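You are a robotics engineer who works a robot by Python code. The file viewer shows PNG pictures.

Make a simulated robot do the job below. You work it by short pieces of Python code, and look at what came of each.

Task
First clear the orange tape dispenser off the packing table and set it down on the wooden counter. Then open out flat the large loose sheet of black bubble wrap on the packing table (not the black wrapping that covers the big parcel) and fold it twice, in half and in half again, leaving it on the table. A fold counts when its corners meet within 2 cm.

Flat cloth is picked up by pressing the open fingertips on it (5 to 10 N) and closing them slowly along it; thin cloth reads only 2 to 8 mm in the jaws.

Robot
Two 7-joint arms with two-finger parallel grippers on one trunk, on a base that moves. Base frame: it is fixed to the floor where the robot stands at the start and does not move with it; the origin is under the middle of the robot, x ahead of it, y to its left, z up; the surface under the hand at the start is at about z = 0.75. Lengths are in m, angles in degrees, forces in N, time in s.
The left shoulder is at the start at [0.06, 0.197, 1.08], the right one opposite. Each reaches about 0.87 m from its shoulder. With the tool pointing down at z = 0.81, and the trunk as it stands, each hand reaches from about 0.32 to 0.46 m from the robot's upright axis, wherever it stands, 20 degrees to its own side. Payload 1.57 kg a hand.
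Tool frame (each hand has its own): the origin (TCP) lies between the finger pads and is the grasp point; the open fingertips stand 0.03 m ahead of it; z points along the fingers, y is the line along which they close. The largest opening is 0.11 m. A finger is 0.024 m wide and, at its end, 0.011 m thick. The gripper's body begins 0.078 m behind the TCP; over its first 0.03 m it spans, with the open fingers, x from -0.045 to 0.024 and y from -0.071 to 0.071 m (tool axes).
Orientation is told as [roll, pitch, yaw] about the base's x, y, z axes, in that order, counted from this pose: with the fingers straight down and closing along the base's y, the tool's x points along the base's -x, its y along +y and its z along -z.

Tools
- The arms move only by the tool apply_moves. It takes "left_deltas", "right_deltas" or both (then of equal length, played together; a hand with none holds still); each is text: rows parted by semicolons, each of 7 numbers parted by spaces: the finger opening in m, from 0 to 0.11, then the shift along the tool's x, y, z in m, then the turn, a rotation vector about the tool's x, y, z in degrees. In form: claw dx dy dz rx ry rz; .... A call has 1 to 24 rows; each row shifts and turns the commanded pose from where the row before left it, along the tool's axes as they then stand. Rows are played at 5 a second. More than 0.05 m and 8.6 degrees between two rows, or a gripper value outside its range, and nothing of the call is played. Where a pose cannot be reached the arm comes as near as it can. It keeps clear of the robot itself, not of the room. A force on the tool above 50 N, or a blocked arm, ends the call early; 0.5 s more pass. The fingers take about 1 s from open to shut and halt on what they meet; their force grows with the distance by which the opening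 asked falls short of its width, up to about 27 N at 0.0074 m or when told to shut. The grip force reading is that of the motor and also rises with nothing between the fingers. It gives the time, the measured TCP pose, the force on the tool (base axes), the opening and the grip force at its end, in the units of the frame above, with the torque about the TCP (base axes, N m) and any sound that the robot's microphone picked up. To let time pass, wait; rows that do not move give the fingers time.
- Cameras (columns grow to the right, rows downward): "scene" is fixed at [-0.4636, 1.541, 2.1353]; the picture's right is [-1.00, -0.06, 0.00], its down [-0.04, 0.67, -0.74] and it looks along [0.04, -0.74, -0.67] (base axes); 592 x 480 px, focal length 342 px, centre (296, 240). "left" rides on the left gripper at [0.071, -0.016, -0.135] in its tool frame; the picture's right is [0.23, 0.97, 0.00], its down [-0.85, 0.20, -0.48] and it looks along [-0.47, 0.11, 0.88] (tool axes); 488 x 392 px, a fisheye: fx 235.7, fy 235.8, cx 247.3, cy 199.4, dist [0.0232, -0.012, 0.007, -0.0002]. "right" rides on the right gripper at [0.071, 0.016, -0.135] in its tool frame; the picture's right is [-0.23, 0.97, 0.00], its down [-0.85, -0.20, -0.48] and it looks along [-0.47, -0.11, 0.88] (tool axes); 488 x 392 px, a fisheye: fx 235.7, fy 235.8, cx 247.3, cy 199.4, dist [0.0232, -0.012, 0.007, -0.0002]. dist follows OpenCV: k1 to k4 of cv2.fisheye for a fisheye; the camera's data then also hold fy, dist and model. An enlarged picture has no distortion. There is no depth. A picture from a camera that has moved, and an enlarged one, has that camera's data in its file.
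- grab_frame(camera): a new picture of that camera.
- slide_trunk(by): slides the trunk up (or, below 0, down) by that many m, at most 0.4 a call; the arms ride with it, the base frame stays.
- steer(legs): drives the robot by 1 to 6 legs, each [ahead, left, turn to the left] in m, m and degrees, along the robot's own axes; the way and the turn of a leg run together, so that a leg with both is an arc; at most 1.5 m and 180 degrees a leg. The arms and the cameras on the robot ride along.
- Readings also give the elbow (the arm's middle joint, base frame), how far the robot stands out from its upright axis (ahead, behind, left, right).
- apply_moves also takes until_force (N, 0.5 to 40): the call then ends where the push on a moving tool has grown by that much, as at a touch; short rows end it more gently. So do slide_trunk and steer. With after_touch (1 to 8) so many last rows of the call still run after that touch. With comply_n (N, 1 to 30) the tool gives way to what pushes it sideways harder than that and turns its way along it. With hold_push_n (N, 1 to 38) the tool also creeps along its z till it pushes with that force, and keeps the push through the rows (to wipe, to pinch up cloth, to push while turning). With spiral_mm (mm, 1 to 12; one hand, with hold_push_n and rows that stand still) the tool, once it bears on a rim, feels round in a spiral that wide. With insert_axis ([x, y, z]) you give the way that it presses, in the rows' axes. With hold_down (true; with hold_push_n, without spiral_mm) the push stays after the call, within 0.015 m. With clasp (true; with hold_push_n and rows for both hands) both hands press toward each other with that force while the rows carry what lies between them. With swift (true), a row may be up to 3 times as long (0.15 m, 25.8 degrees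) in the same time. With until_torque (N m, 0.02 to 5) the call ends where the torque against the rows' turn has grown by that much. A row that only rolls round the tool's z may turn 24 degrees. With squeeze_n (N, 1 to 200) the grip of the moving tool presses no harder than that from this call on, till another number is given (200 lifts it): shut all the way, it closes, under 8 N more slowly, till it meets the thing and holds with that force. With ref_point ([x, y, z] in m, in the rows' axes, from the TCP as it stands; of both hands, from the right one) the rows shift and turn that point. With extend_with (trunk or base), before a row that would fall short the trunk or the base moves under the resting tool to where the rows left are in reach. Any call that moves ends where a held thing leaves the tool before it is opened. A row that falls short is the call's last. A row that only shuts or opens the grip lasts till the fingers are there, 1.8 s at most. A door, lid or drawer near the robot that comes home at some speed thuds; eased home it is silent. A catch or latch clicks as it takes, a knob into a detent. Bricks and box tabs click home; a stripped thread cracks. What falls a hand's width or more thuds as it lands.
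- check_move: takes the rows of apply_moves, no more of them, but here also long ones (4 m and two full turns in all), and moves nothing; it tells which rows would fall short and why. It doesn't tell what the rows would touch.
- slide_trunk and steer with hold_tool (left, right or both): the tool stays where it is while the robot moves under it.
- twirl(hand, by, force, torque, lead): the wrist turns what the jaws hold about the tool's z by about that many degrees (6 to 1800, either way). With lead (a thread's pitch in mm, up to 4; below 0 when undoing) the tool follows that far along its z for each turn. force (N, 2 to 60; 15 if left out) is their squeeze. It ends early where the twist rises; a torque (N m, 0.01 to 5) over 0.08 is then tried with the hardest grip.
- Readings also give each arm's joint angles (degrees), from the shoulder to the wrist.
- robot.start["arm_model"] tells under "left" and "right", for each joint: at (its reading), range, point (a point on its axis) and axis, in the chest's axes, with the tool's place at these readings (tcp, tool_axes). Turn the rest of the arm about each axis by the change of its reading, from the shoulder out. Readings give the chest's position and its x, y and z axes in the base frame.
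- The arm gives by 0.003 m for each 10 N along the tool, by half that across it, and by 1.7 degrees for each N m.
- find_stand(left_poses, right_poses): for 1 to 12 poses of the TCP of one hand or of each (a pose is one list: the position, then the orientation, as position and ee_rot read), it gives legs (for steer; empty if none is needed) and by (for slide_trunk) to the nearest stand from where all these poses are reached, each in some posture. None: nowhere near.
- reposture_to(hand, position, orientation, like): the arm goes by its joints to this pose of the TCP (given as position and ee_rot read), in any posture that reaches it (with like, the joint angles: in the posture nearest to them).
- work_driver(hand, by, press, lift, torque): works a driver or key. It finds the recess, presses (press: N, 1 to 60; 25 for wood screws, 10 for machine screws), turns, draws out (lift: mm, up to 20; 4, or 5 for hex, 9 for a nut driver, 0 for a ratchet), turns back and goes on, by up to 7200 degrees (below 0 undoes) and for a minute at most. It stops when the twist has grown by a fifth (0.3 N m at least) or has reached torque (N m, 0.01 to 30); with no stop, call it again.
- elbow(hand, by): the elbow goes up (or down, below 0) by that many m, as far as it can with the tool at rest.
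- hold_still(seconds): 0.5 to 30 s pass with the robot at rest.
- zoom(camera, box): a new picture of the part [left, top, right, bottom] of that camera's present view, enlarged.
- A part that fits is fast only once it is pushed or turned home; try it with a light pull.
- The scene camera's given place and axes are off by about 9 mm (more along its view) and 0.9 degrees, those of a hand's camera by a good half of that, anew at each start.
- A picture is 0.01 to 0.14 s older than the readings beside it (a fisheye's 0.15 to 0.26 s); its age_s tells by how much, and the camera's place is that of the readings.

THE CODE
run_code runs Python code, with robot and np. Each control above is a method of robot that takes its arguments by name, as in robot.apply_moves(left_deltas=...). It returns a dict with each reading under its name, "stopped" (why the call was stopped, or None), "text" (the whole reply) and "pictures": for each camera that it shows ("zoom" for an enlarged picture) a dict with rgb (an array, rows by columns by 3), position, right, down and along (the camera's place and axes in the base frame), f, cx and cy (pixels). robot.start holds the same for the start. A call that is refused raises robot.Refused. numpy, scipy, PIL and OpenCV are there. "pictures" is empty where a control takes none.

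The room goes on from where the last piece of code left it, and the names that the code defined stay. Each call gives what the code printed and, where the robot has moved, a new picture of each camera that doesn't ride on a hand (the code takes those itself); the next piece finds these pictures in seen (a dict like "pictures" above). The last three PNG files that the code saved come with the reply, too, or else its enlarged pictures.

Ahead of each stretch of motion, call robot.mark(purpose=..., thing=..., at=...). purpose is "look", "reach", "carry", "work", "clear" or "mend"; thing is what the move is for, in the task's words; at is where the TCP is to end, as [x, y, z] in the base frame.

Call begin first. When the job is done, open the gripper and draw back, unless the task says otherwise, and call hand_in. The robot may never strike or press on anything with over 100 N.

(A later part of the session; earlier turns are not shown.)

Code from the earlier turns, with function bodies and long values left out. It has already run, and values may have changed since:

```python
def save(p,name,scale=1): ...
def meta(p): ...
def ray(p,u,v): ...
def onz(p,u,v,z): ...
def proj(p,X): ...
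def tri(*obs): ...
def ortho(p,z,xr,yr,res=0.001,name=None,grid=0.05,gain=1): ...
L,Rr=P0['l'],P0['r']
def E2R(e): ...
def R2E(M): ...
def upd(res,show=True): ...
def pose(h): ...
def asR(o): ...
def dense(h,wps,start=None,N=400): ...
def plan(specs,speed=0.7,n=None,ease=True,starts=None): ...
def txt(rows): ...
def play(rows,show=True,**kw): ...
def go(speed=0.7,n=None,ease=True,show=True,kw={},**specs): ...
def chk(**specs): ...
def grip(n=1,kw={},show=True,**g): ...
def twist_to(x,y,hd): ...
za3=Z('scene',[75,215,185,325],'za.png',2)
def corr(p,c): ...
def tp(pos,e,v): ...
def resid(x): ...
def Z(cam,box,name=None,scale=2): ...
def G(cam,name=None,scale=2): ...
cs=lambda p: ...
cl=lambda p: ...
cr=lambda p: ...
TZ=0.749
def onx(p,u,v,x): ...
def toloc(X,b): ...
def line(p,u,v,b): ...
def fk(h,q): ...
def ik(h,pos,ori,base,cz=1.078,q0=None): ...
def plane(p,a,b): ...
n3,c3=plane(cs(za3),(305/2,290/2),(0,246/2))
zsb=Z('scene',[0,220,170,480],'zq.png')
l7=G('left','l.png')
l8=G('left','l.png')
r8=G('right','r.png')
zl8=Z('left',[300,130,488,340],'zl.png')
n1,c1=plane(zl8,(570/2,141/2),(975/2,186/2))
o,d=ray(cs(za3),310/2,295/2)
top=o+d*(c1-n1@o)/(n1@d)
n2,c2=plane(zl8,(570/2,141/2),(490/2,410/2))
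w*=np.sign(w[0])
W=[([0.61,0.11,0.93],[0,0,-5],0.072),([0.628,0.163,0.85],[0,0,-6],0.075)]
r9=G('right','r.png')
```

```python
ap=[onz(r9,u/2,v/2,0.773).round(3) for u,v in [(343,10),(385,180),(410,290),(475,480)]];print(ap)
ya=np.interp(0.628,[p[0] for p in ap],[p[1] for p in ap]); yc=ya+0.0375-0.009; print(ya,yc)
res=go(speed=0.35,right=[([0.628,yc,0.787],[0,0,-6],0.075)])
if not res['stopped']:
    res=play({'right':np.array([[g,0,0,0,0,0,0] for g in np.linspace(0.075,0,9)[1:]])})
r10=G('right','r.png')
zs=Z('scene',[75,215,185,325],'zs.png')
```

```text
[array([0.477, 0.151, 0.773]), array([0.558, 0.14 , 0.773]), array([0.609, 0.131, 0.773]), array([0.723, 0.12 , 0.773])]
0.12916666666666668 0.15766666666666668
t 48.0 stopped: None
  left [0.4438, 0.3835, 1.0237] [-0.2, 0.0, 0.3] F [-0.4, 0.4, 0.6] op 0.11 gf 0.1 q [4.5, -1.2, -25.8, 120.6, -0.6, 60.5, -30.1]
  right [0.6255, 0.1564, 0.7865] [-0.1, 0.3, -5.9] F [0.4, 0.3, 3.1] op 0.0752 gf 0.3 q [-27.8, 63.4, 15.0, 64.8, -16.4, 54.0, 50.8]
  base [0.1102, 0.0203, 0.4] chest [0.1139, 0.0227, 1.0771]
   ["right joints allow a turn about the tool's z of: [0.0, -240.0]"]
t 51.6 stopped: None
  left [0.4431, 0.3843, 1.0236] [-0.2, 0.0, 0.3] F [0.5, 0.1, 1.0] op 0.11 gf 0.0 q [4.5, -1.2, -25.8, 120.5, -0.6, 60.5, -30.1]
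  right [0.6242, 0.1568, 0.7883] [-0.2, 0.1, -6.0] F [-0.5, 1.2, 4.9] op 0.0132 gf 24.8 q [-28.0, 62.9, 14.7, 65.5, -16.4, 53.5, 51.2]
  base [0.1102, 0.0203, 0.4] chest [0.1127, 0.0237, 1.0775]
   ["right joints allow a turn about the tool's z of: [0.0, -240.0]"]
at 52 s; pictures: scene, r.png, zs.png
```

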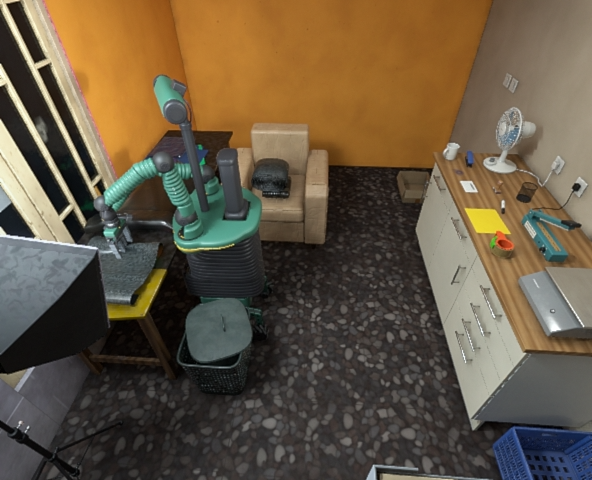

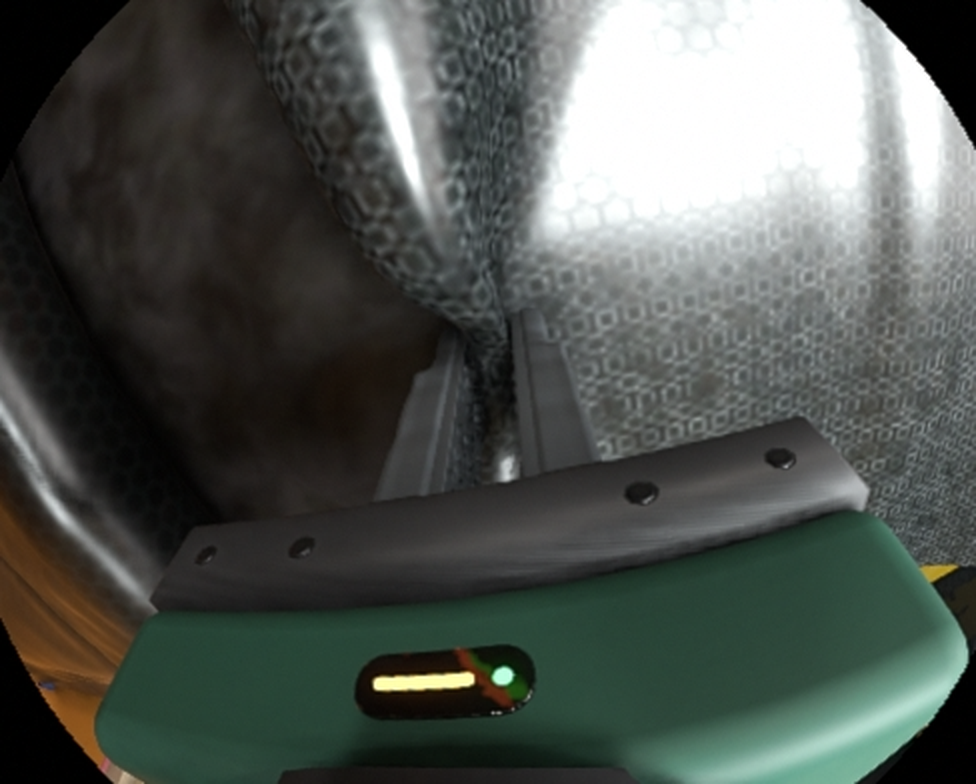

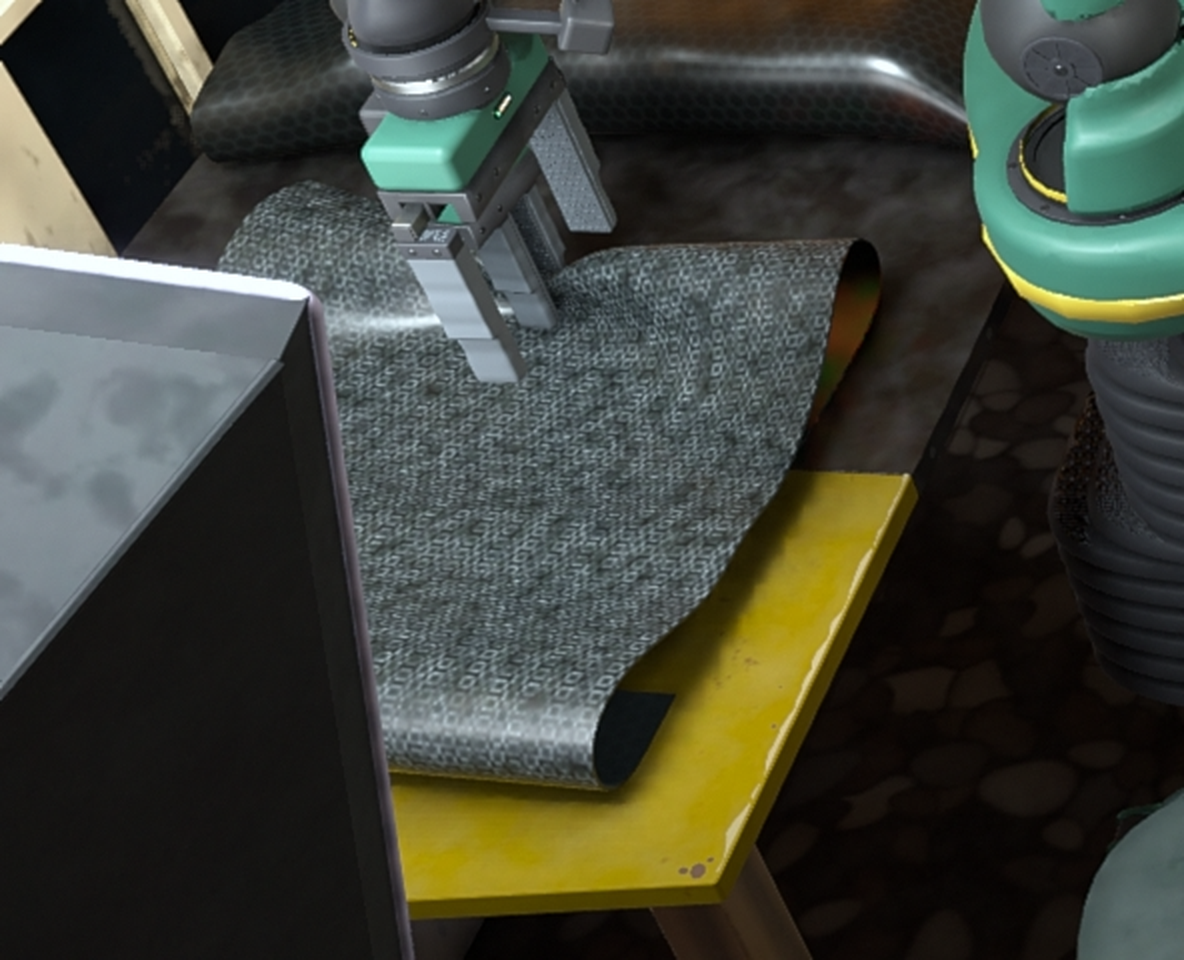

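```python
robot.mark(purpose='work',thing='large loose sheet of black bubble wrap',at=[0.585,0.06,1.04])
res=go(speed=0.4,right=[([0.615,0.15,0.90],[0,0,-4],0.0),([0.585,0.07,1.04],[0,0,-1],0.0)])
r11=G('right','r.png'); l11=G('left','l.png')
zs=Z('scene',[60,170,200,325],'zs.png')
```

```text
t 55.3 stopped: None
  left [0.4433, 0.3842, 1.0235] [-0.2, 0.0, 0.3] F [0.2, -0.1, -1.0] op 0.11 gf 0.1 q [4.6, -1.1, -25.8, 120.5, -0.5, 60.5, -30.2]
  right [0.5873, 0.0695, 1.0375] [0.3, -0.2, -1.2] F [0.0, -0.3, -0.7] op 0.0084 gf 25.8 q [-16.9, 27.7, 18.9, 80.8, -8.9, 72.6, 38.0]
  base [0.1102, 0.0203, 0.4] chest [0.1134, 0.0224, 1.0787]
   ["right joints allow a turn about the tool's z of: [90.0, -240.0]"]
at 56 s; pictures: scene, r.png, l.png, zs.png
```

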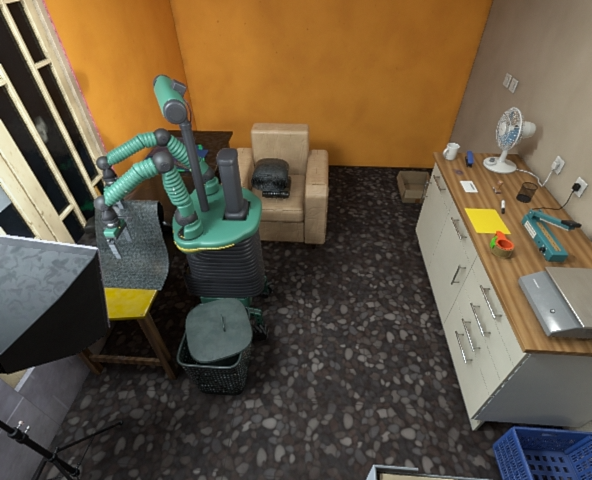

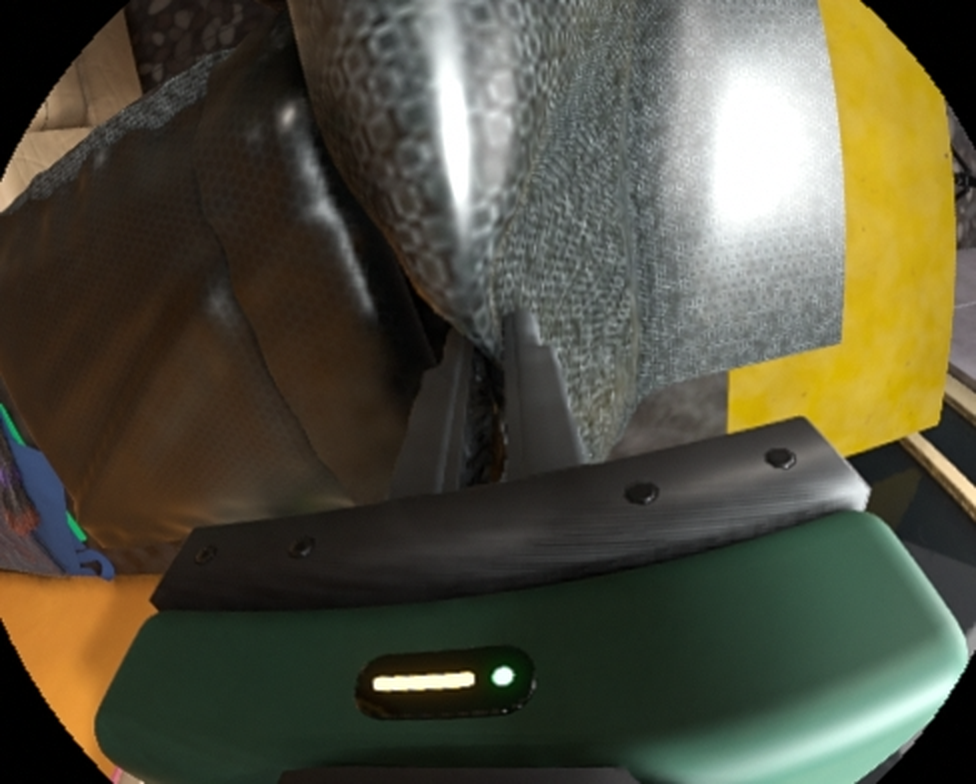

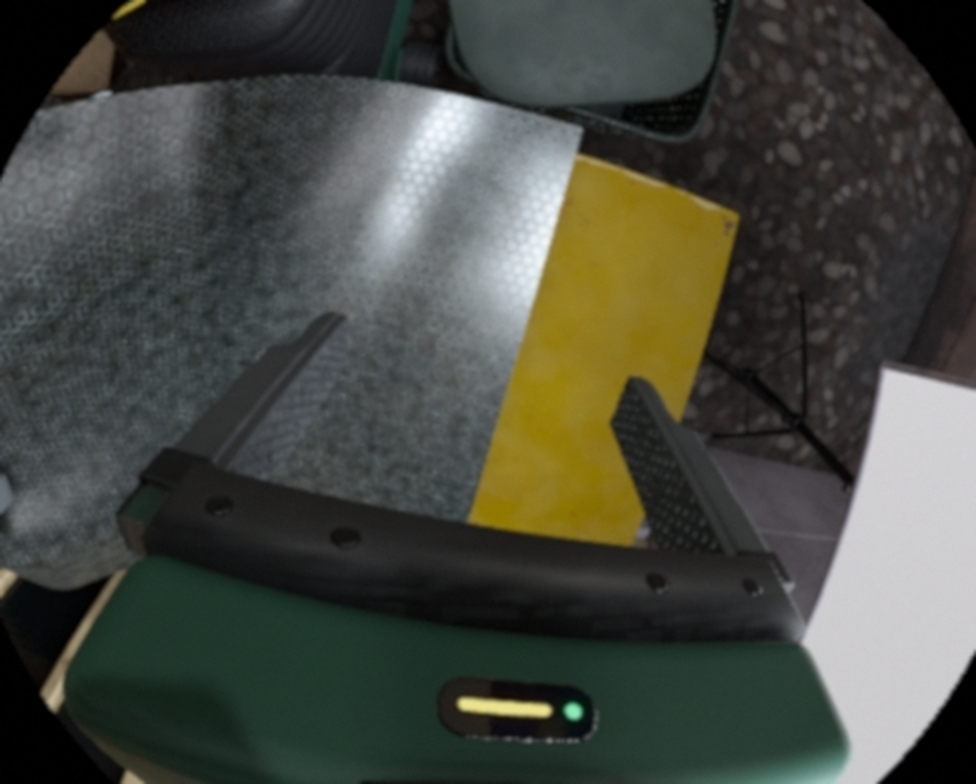

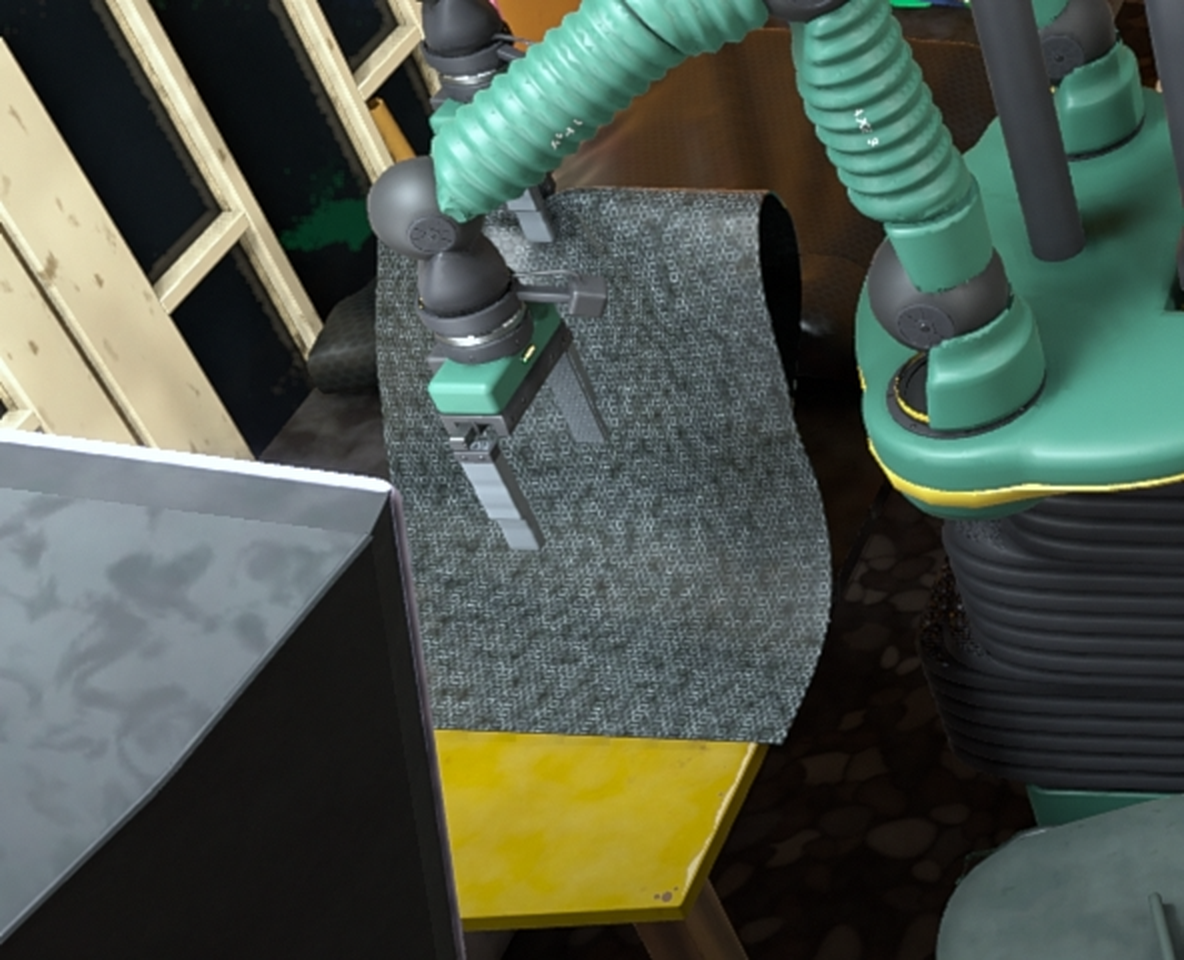

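```python
A=onz(l11,584/2,128/2,TZ+0.003);B=onz(r11,841/2,344/2,TZ+0.003);print(A,onz(zs,783/2,744/2,TZ),B,np.linalg.norm(A-B))
zs2=Z('scene',[135,190,185,270],'zs.png')
zr11=Z('right',[90,0,290,140],'zr.png')
zl11=Z('left',[0,20,130,150],'zl.png')
```

```text
[0.31858468 0.43535574 0.752     ] [0.3183499  0.43273145 0.749     ] [0.7795392  0.42980653 0.752     ] 0.4609879203740267
at 56 s; pictures: zs.png, zr.png, zl.png
```

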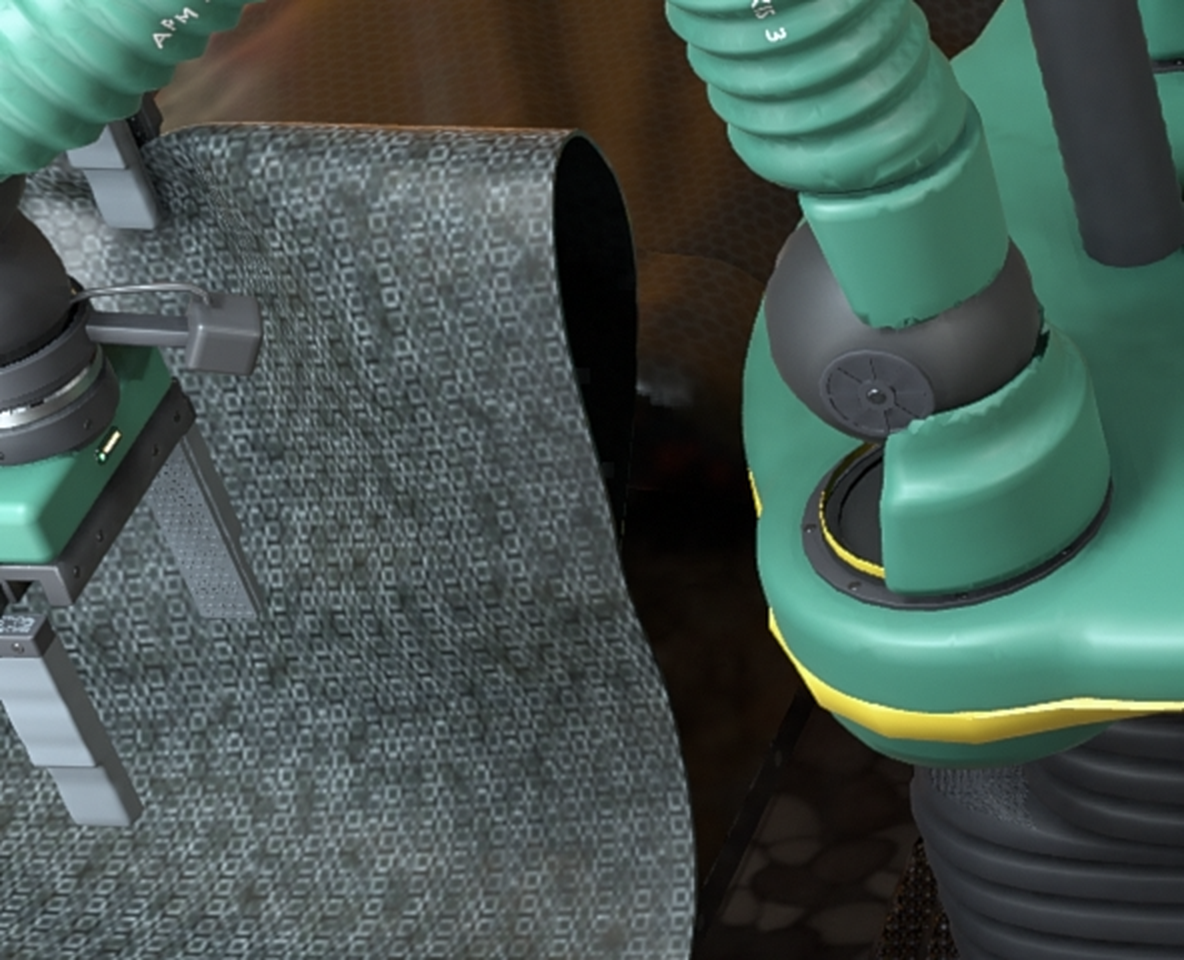

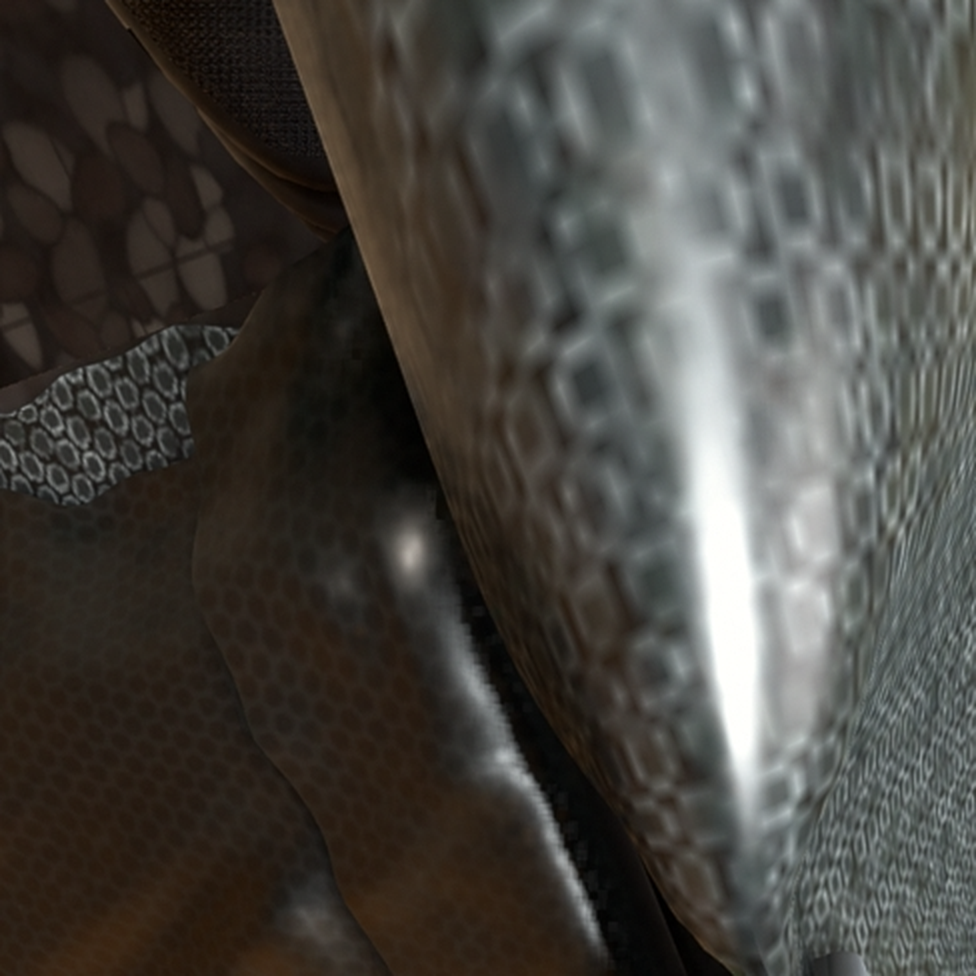

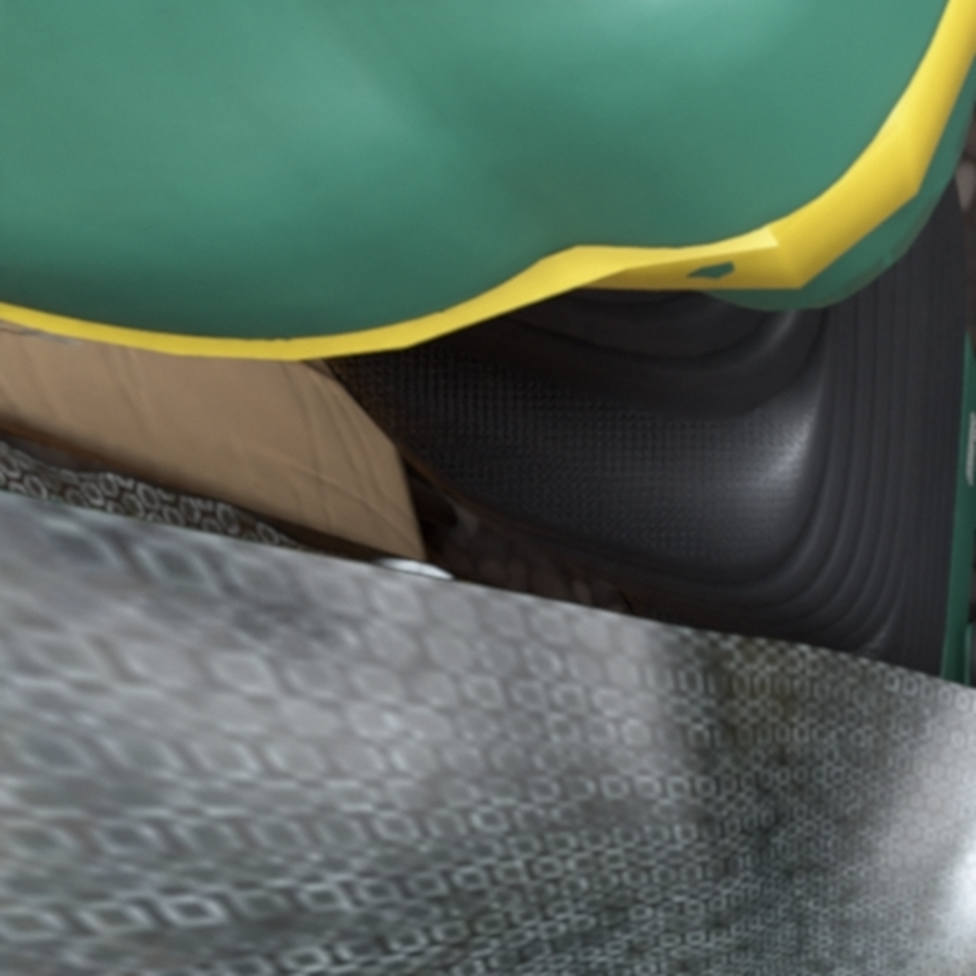

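```python
robot.mark(purpose='reach',thing='large loose sheet of black bubble wrap',at=[0.549,0.386,0.782])
res=go(left=[([0.54,0.386,0.88],[0,0,-0.5],0.066),([0.549,0.386,0.797],[0,0,-0.7],0.062)])
res=go(n=5,ease=False,kw=dict(until_force=4),left=[([0.549,0.386,0.775],[0,0,-0.7],0.062)])
zl12=Z('left',[130,80,370,280],'zl.png')
l12=G('left','l.png')
```

```text
t 58.6 stopped: None
  left [0.5486, 0.3875, 0.797] [-0.1, -0.2, -0.6] F [1.5, 0.5, -0.4] op 0.0623 gf 0.1 q [11.8, 40.8, -14.3, 110.4, 18.5, 30.8, -39.6]
  right [0.5884, 0.0696, 1.0373] [0.3, -0.2, -1.2] F [0.9, -0.3, -0.2] op 0.0084 gf 26.0 q [-16.9, 27.6, 18.9, 80.7, -8.9, 72.7, 38.0]
  base [0.1102, 0.0203, 0.4] chest [0.1144, 0.0216, 1.0777]
   ["left joints allow a turn about the tool's z of: [200.0, -250.0]"]
t 60.2 stopped: stopped in row 5 (left hand): the force on the tool changed by as much as was asked; the commanded pose now lies on the row's line, as far along as the tool got
  left [0.5494, 0.3836, 0.7827] [-0.1, -0.2, -0.6] F [-0.3, 0.1, -0.6] op 0.0623 gf 0.1 q [12.1, 42.8, -13.4, 110.0, 19.1, 29.1, -39.7]
  right [0.5884, 0.0696, 1.0372] [0.3, -0.2, -1.2] F [-0.4, -0.3, 0.5] op 0.0084 gf 25.6 q [-16.9, 27.6, 18.9, 80.7, -8.9, 72.7, 38.0]
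  base [0.1102, 0.0203, 0.4] chest [0.1143, 0.0216, 1.0777]
   ["left joints allow a turn about the tool's z of: [200.0, -250.0]", "stopped in row 5 (left hand): the force on the tool changed by as much as was asked; the commanded pose now lies on the row's line, as far along as the tool got"]
at 60 s; pictures: scene, zl.png, l.png
```

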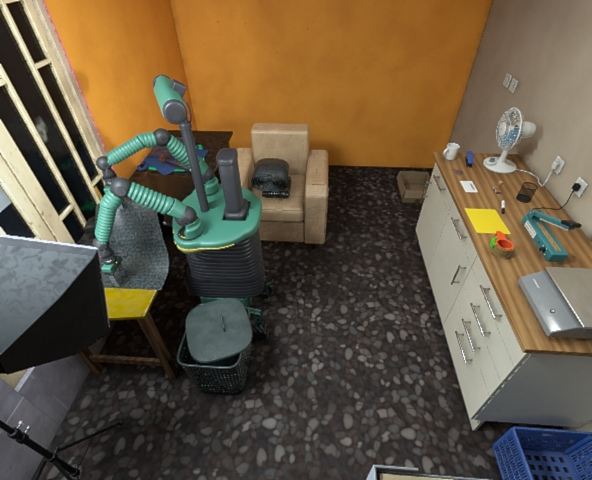

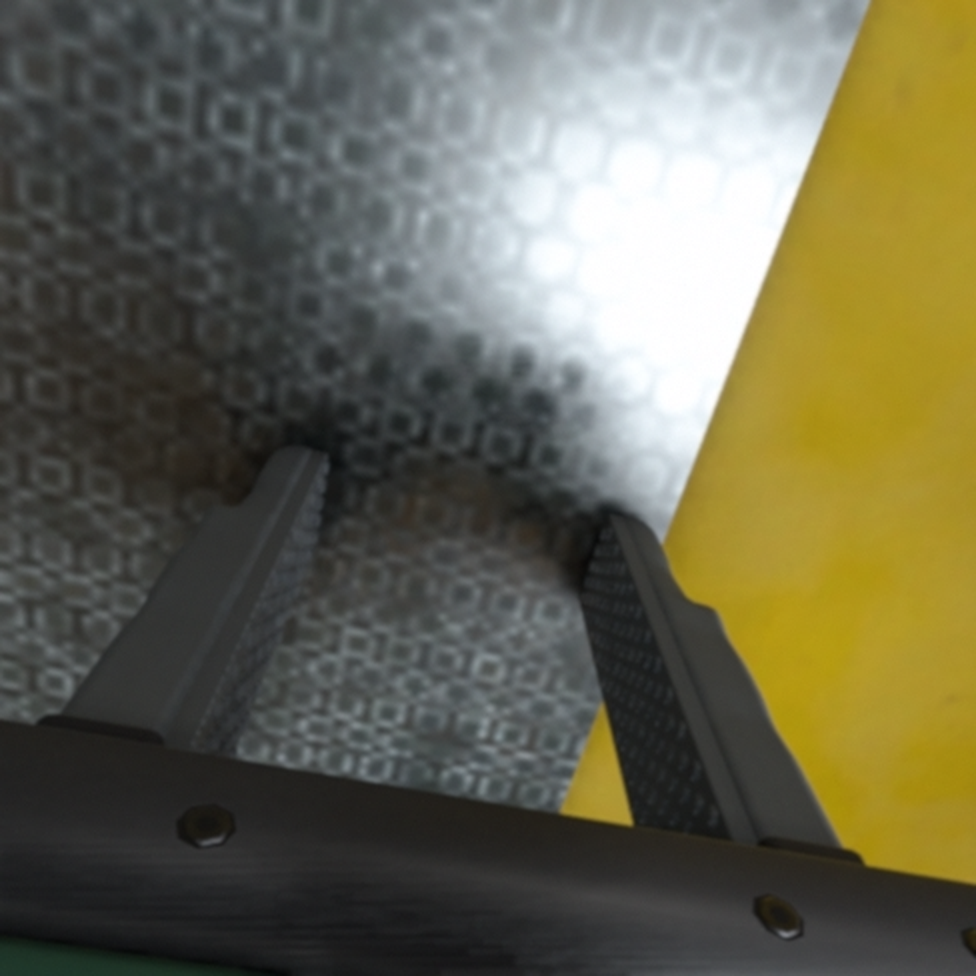

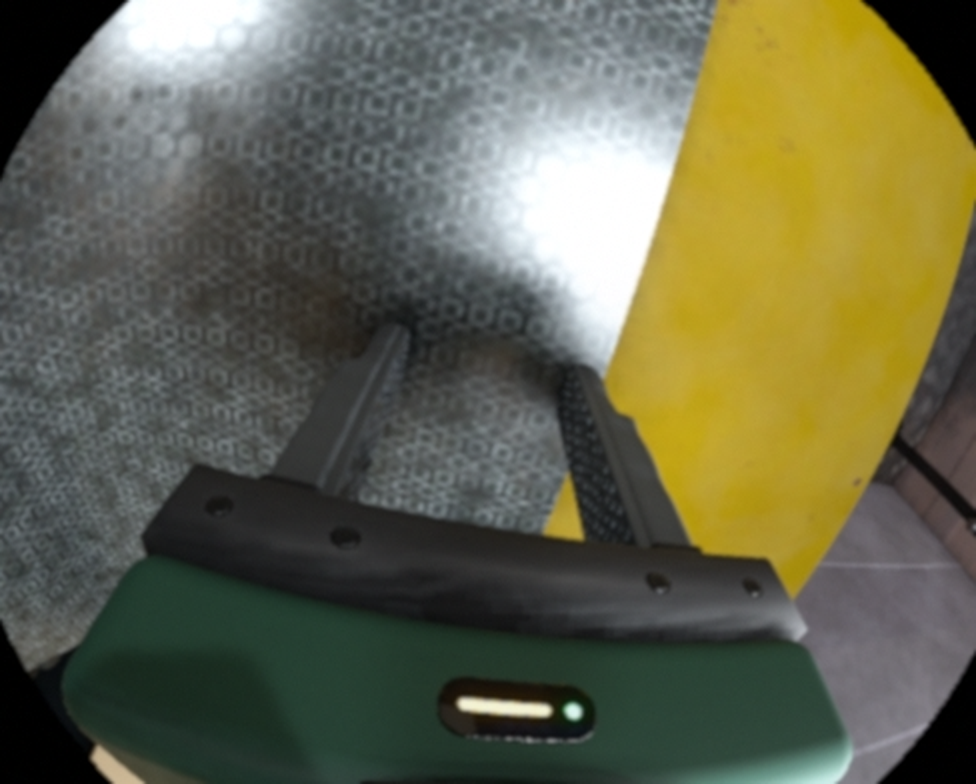

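```python
res=play({'left':np.array([[g,0,0,0,0,0,0] for g in np.r_[0.062,np.linspace(0.062,0,10)[1:]]])},hold_push_n=7)
zl12=Z('left',[130,80,370,280],'zl.png')
zr12=Z('right',[300,40,488,230],'zr.png')
```

```text
t 67.5 stopped: None
  left [0.5493, 0.3839, 0.7824] [0.1, 0.2, -0.5] F [0.9, 1.1, 6.6] op 0.0065 gf 5.6 q [11.9, 43.1, -13.6, 109.7, 18.8, 29.3, -39.3]
  right [0.5881, 0.0694, 1.0375] [0.3, -0.2, -1.2] F [-0.3, 0.9, 0.1] op 0.0084 gf 26.0 q [-16.9, 27.7, 18.9, 80.6, -8.9, 72.7, 38.0]
  base [0.1102, 0.0203, 0.4] chest [0.1138, 0.0221, 1.0772]
   ["left joints allow a turn about the tool's z of: [200.0, -250.0]"]
at 68 s; pictures: scene, zl.png, zr.png
```

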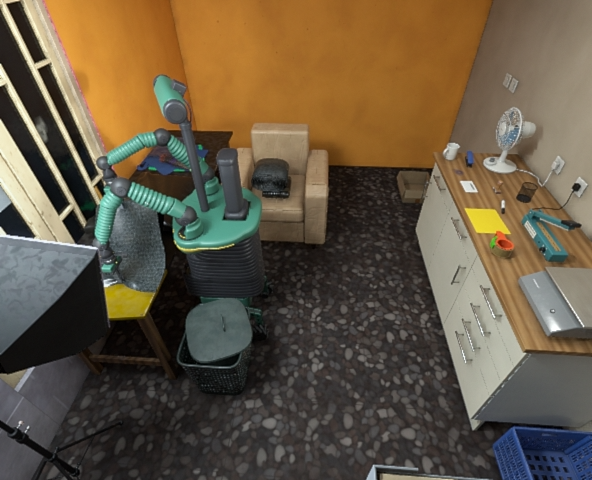

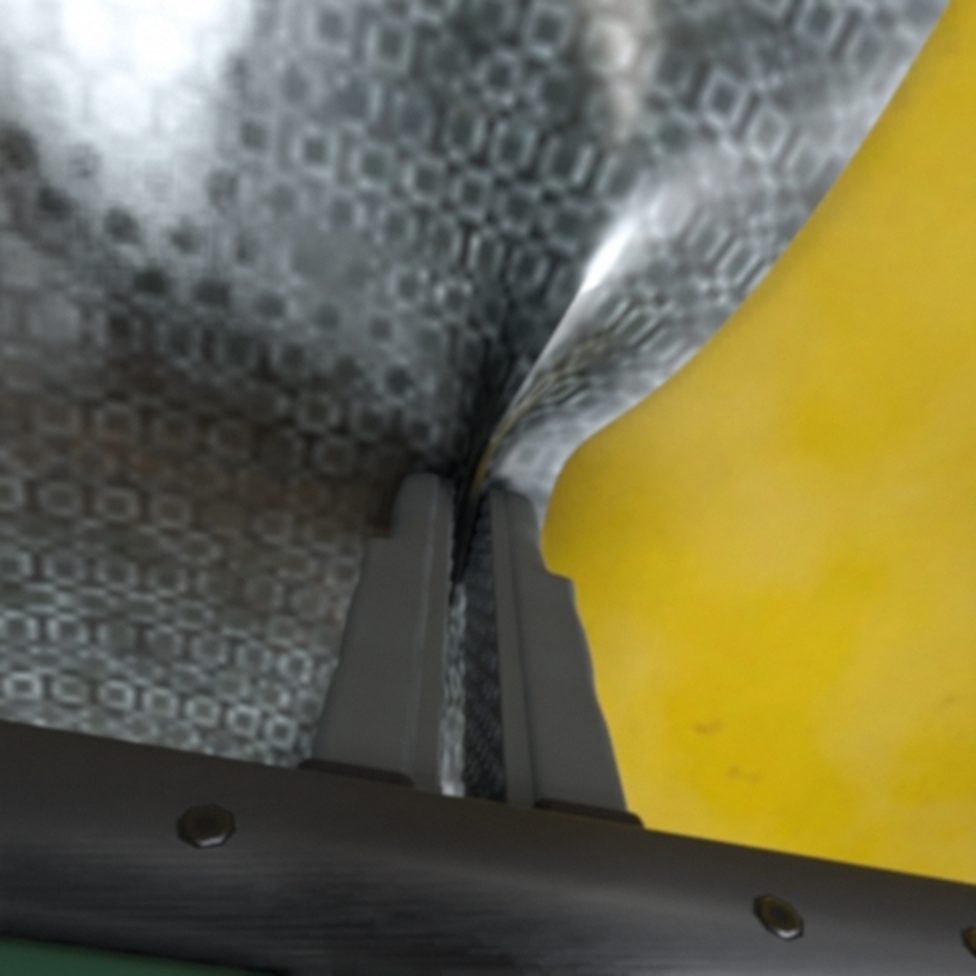

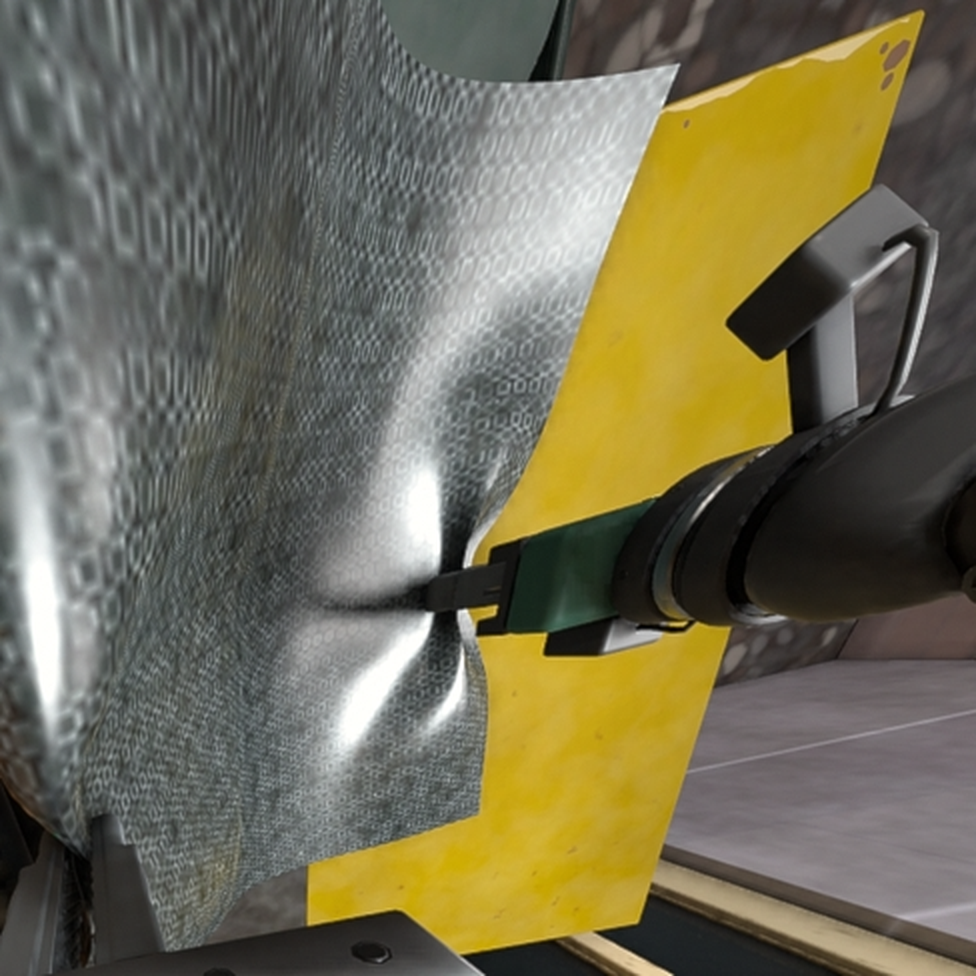

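```python
robot.mark(purpose='work',thing='large loose sheet of black bubble wrap',at=[0.565,-0.14,1.11])
WL=[([0.549,0.375,0.805],[0,0,0],0.0),([0.548,0.16,0.86],[0,0,0],0.0)]
WR=[([0.585,0.06,1.055],[-3,0,-1],0.0),([0.565,-0.125,1.11],[-25,0,0],0.0)]
chk(left=WL,right=WR)
res=go(speed=0.45,left=WL,right=WR)
r13=G('right','r.png'); l13=G('left','l.png')
zs=Z('scene',[70,160,210,300],'zs.png')
```

```text
every row is in reach
t 71.2 stopped: None
  left [0.548, 0.1592, 0.8576] [0.0, 0.2, -0.1] F [0.4, 0.0, -0.4] op 0.0064 gf 4.9 q [-23.3, 28.6, -16.4, 117.7, 13.3, 35.5, -2.5]
  right [0.5639, -0.1244, 1.1089] [-25.0, 0.0, 0.2] F [-0.6, 0.4, 0.0] op 0.0082 gf 25.4 q [-12.4, 13.9, 10.7, 90.5, -25.5, 86.6, 27.2]
  base [0.1102, 0.0203, 0.4] chest [0.1146, 0.022, 1.0776]
   ["left joints allow a turn about the tool's z of: [230.0, -30.0]", "right joints allow a turn about the tool's z of: [150.0, -200.0]"]
at 72 s; pictures: scene, r.png, l.png, zs.png
```

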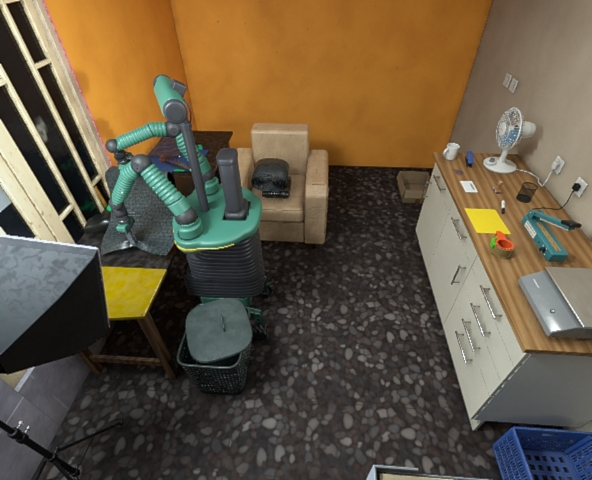

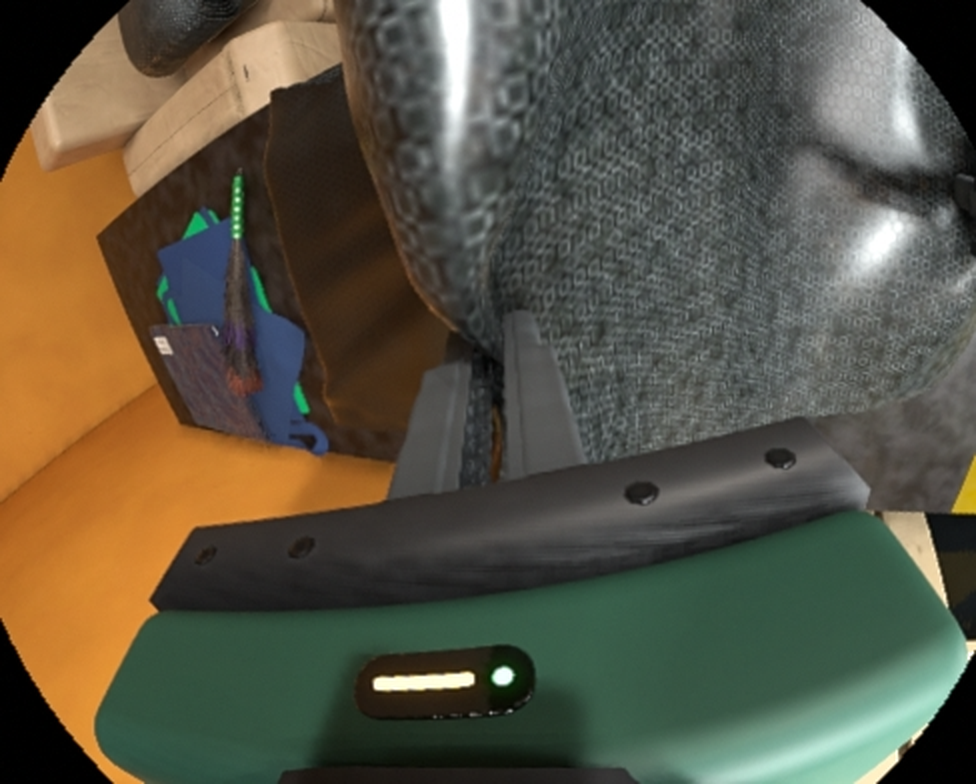

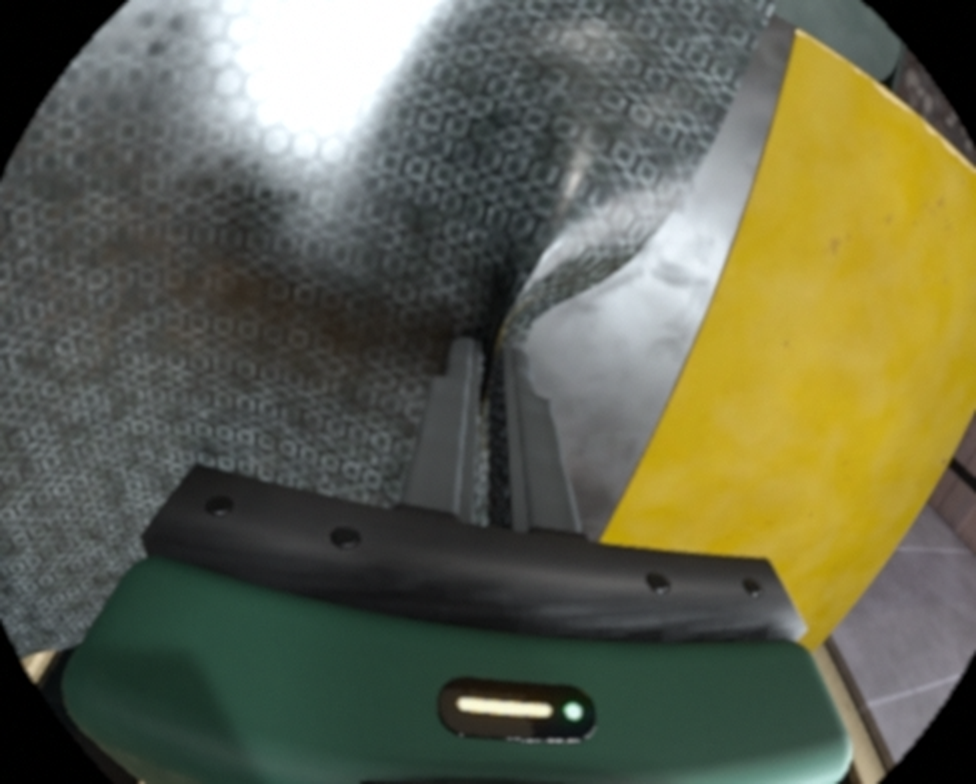

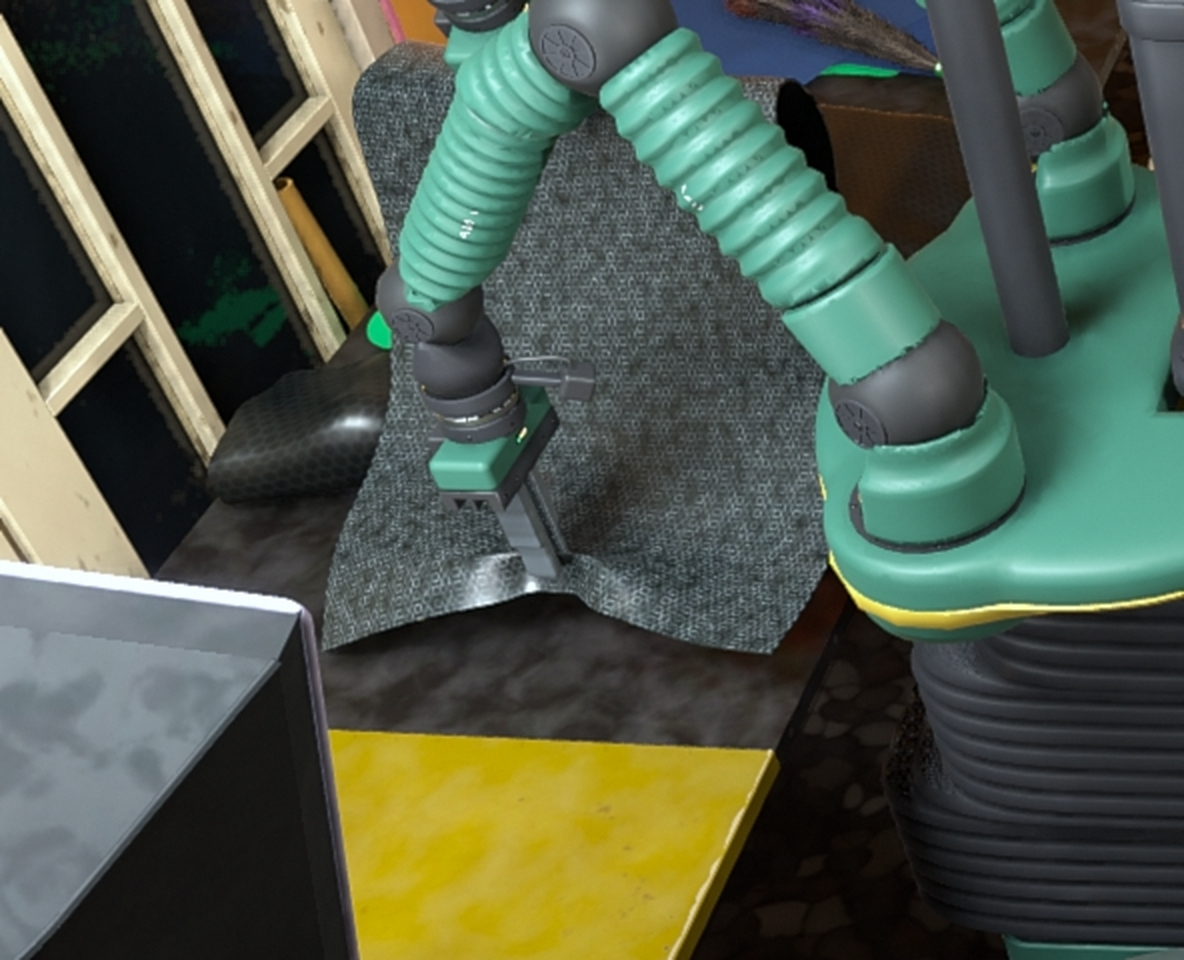

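```python
robot.mark(purpose='work',thing='large loose sheet of black bubble wrap',at=[0.545,0.045,0.83])
WL=[([0.548,0.18,0.85],[0,0,0],0.0),([0.545,0.33,0.815],[0,0,0],0.0)]
WR=[([0.56,-0.145,1.055],[-25,0,0],0.0),([0.55,-0.045,0.945],[-22,0,0],0.0)]
res=go(speed=0.4,left=WL,right=WR)
r14=G('right','r.png'); l14=G('left','l.png')
zs=Z('scene',[70,160,210,300],'zs.png')
```

```text
t 75.9 stopped: None
  left [0.5446, 0.3325, 0.8164] [0.1, -0.2, -0.1] F [-0.1, -0.6, -0.1] op 0.0064 gf 5.5 q [4.4, 35.6, -14.5, 116.2, 17.0, 29.9, -31.5]
  right [0.5498, -0.0461, 0.9467] [-22.0, 0.1, -0.3] F [0.3, 0.3, -0.2] op 0.0082 gf 25.1 q [-20.2, 27.1, 12.1, 102.4, -26.3, 65.7, 46.4]
  base [0.1102, 0.0202, 0.4] chest [0.1147, 0.0219, 1.0786]
   ["left joints allow a turn about the tool's z of: [210.0, -220.0]", "right joints allow a turn about the tool's z of: [60.0, -250.0]"]
at 76 s; pictures: scene, r.png, l.png, zs.png
```

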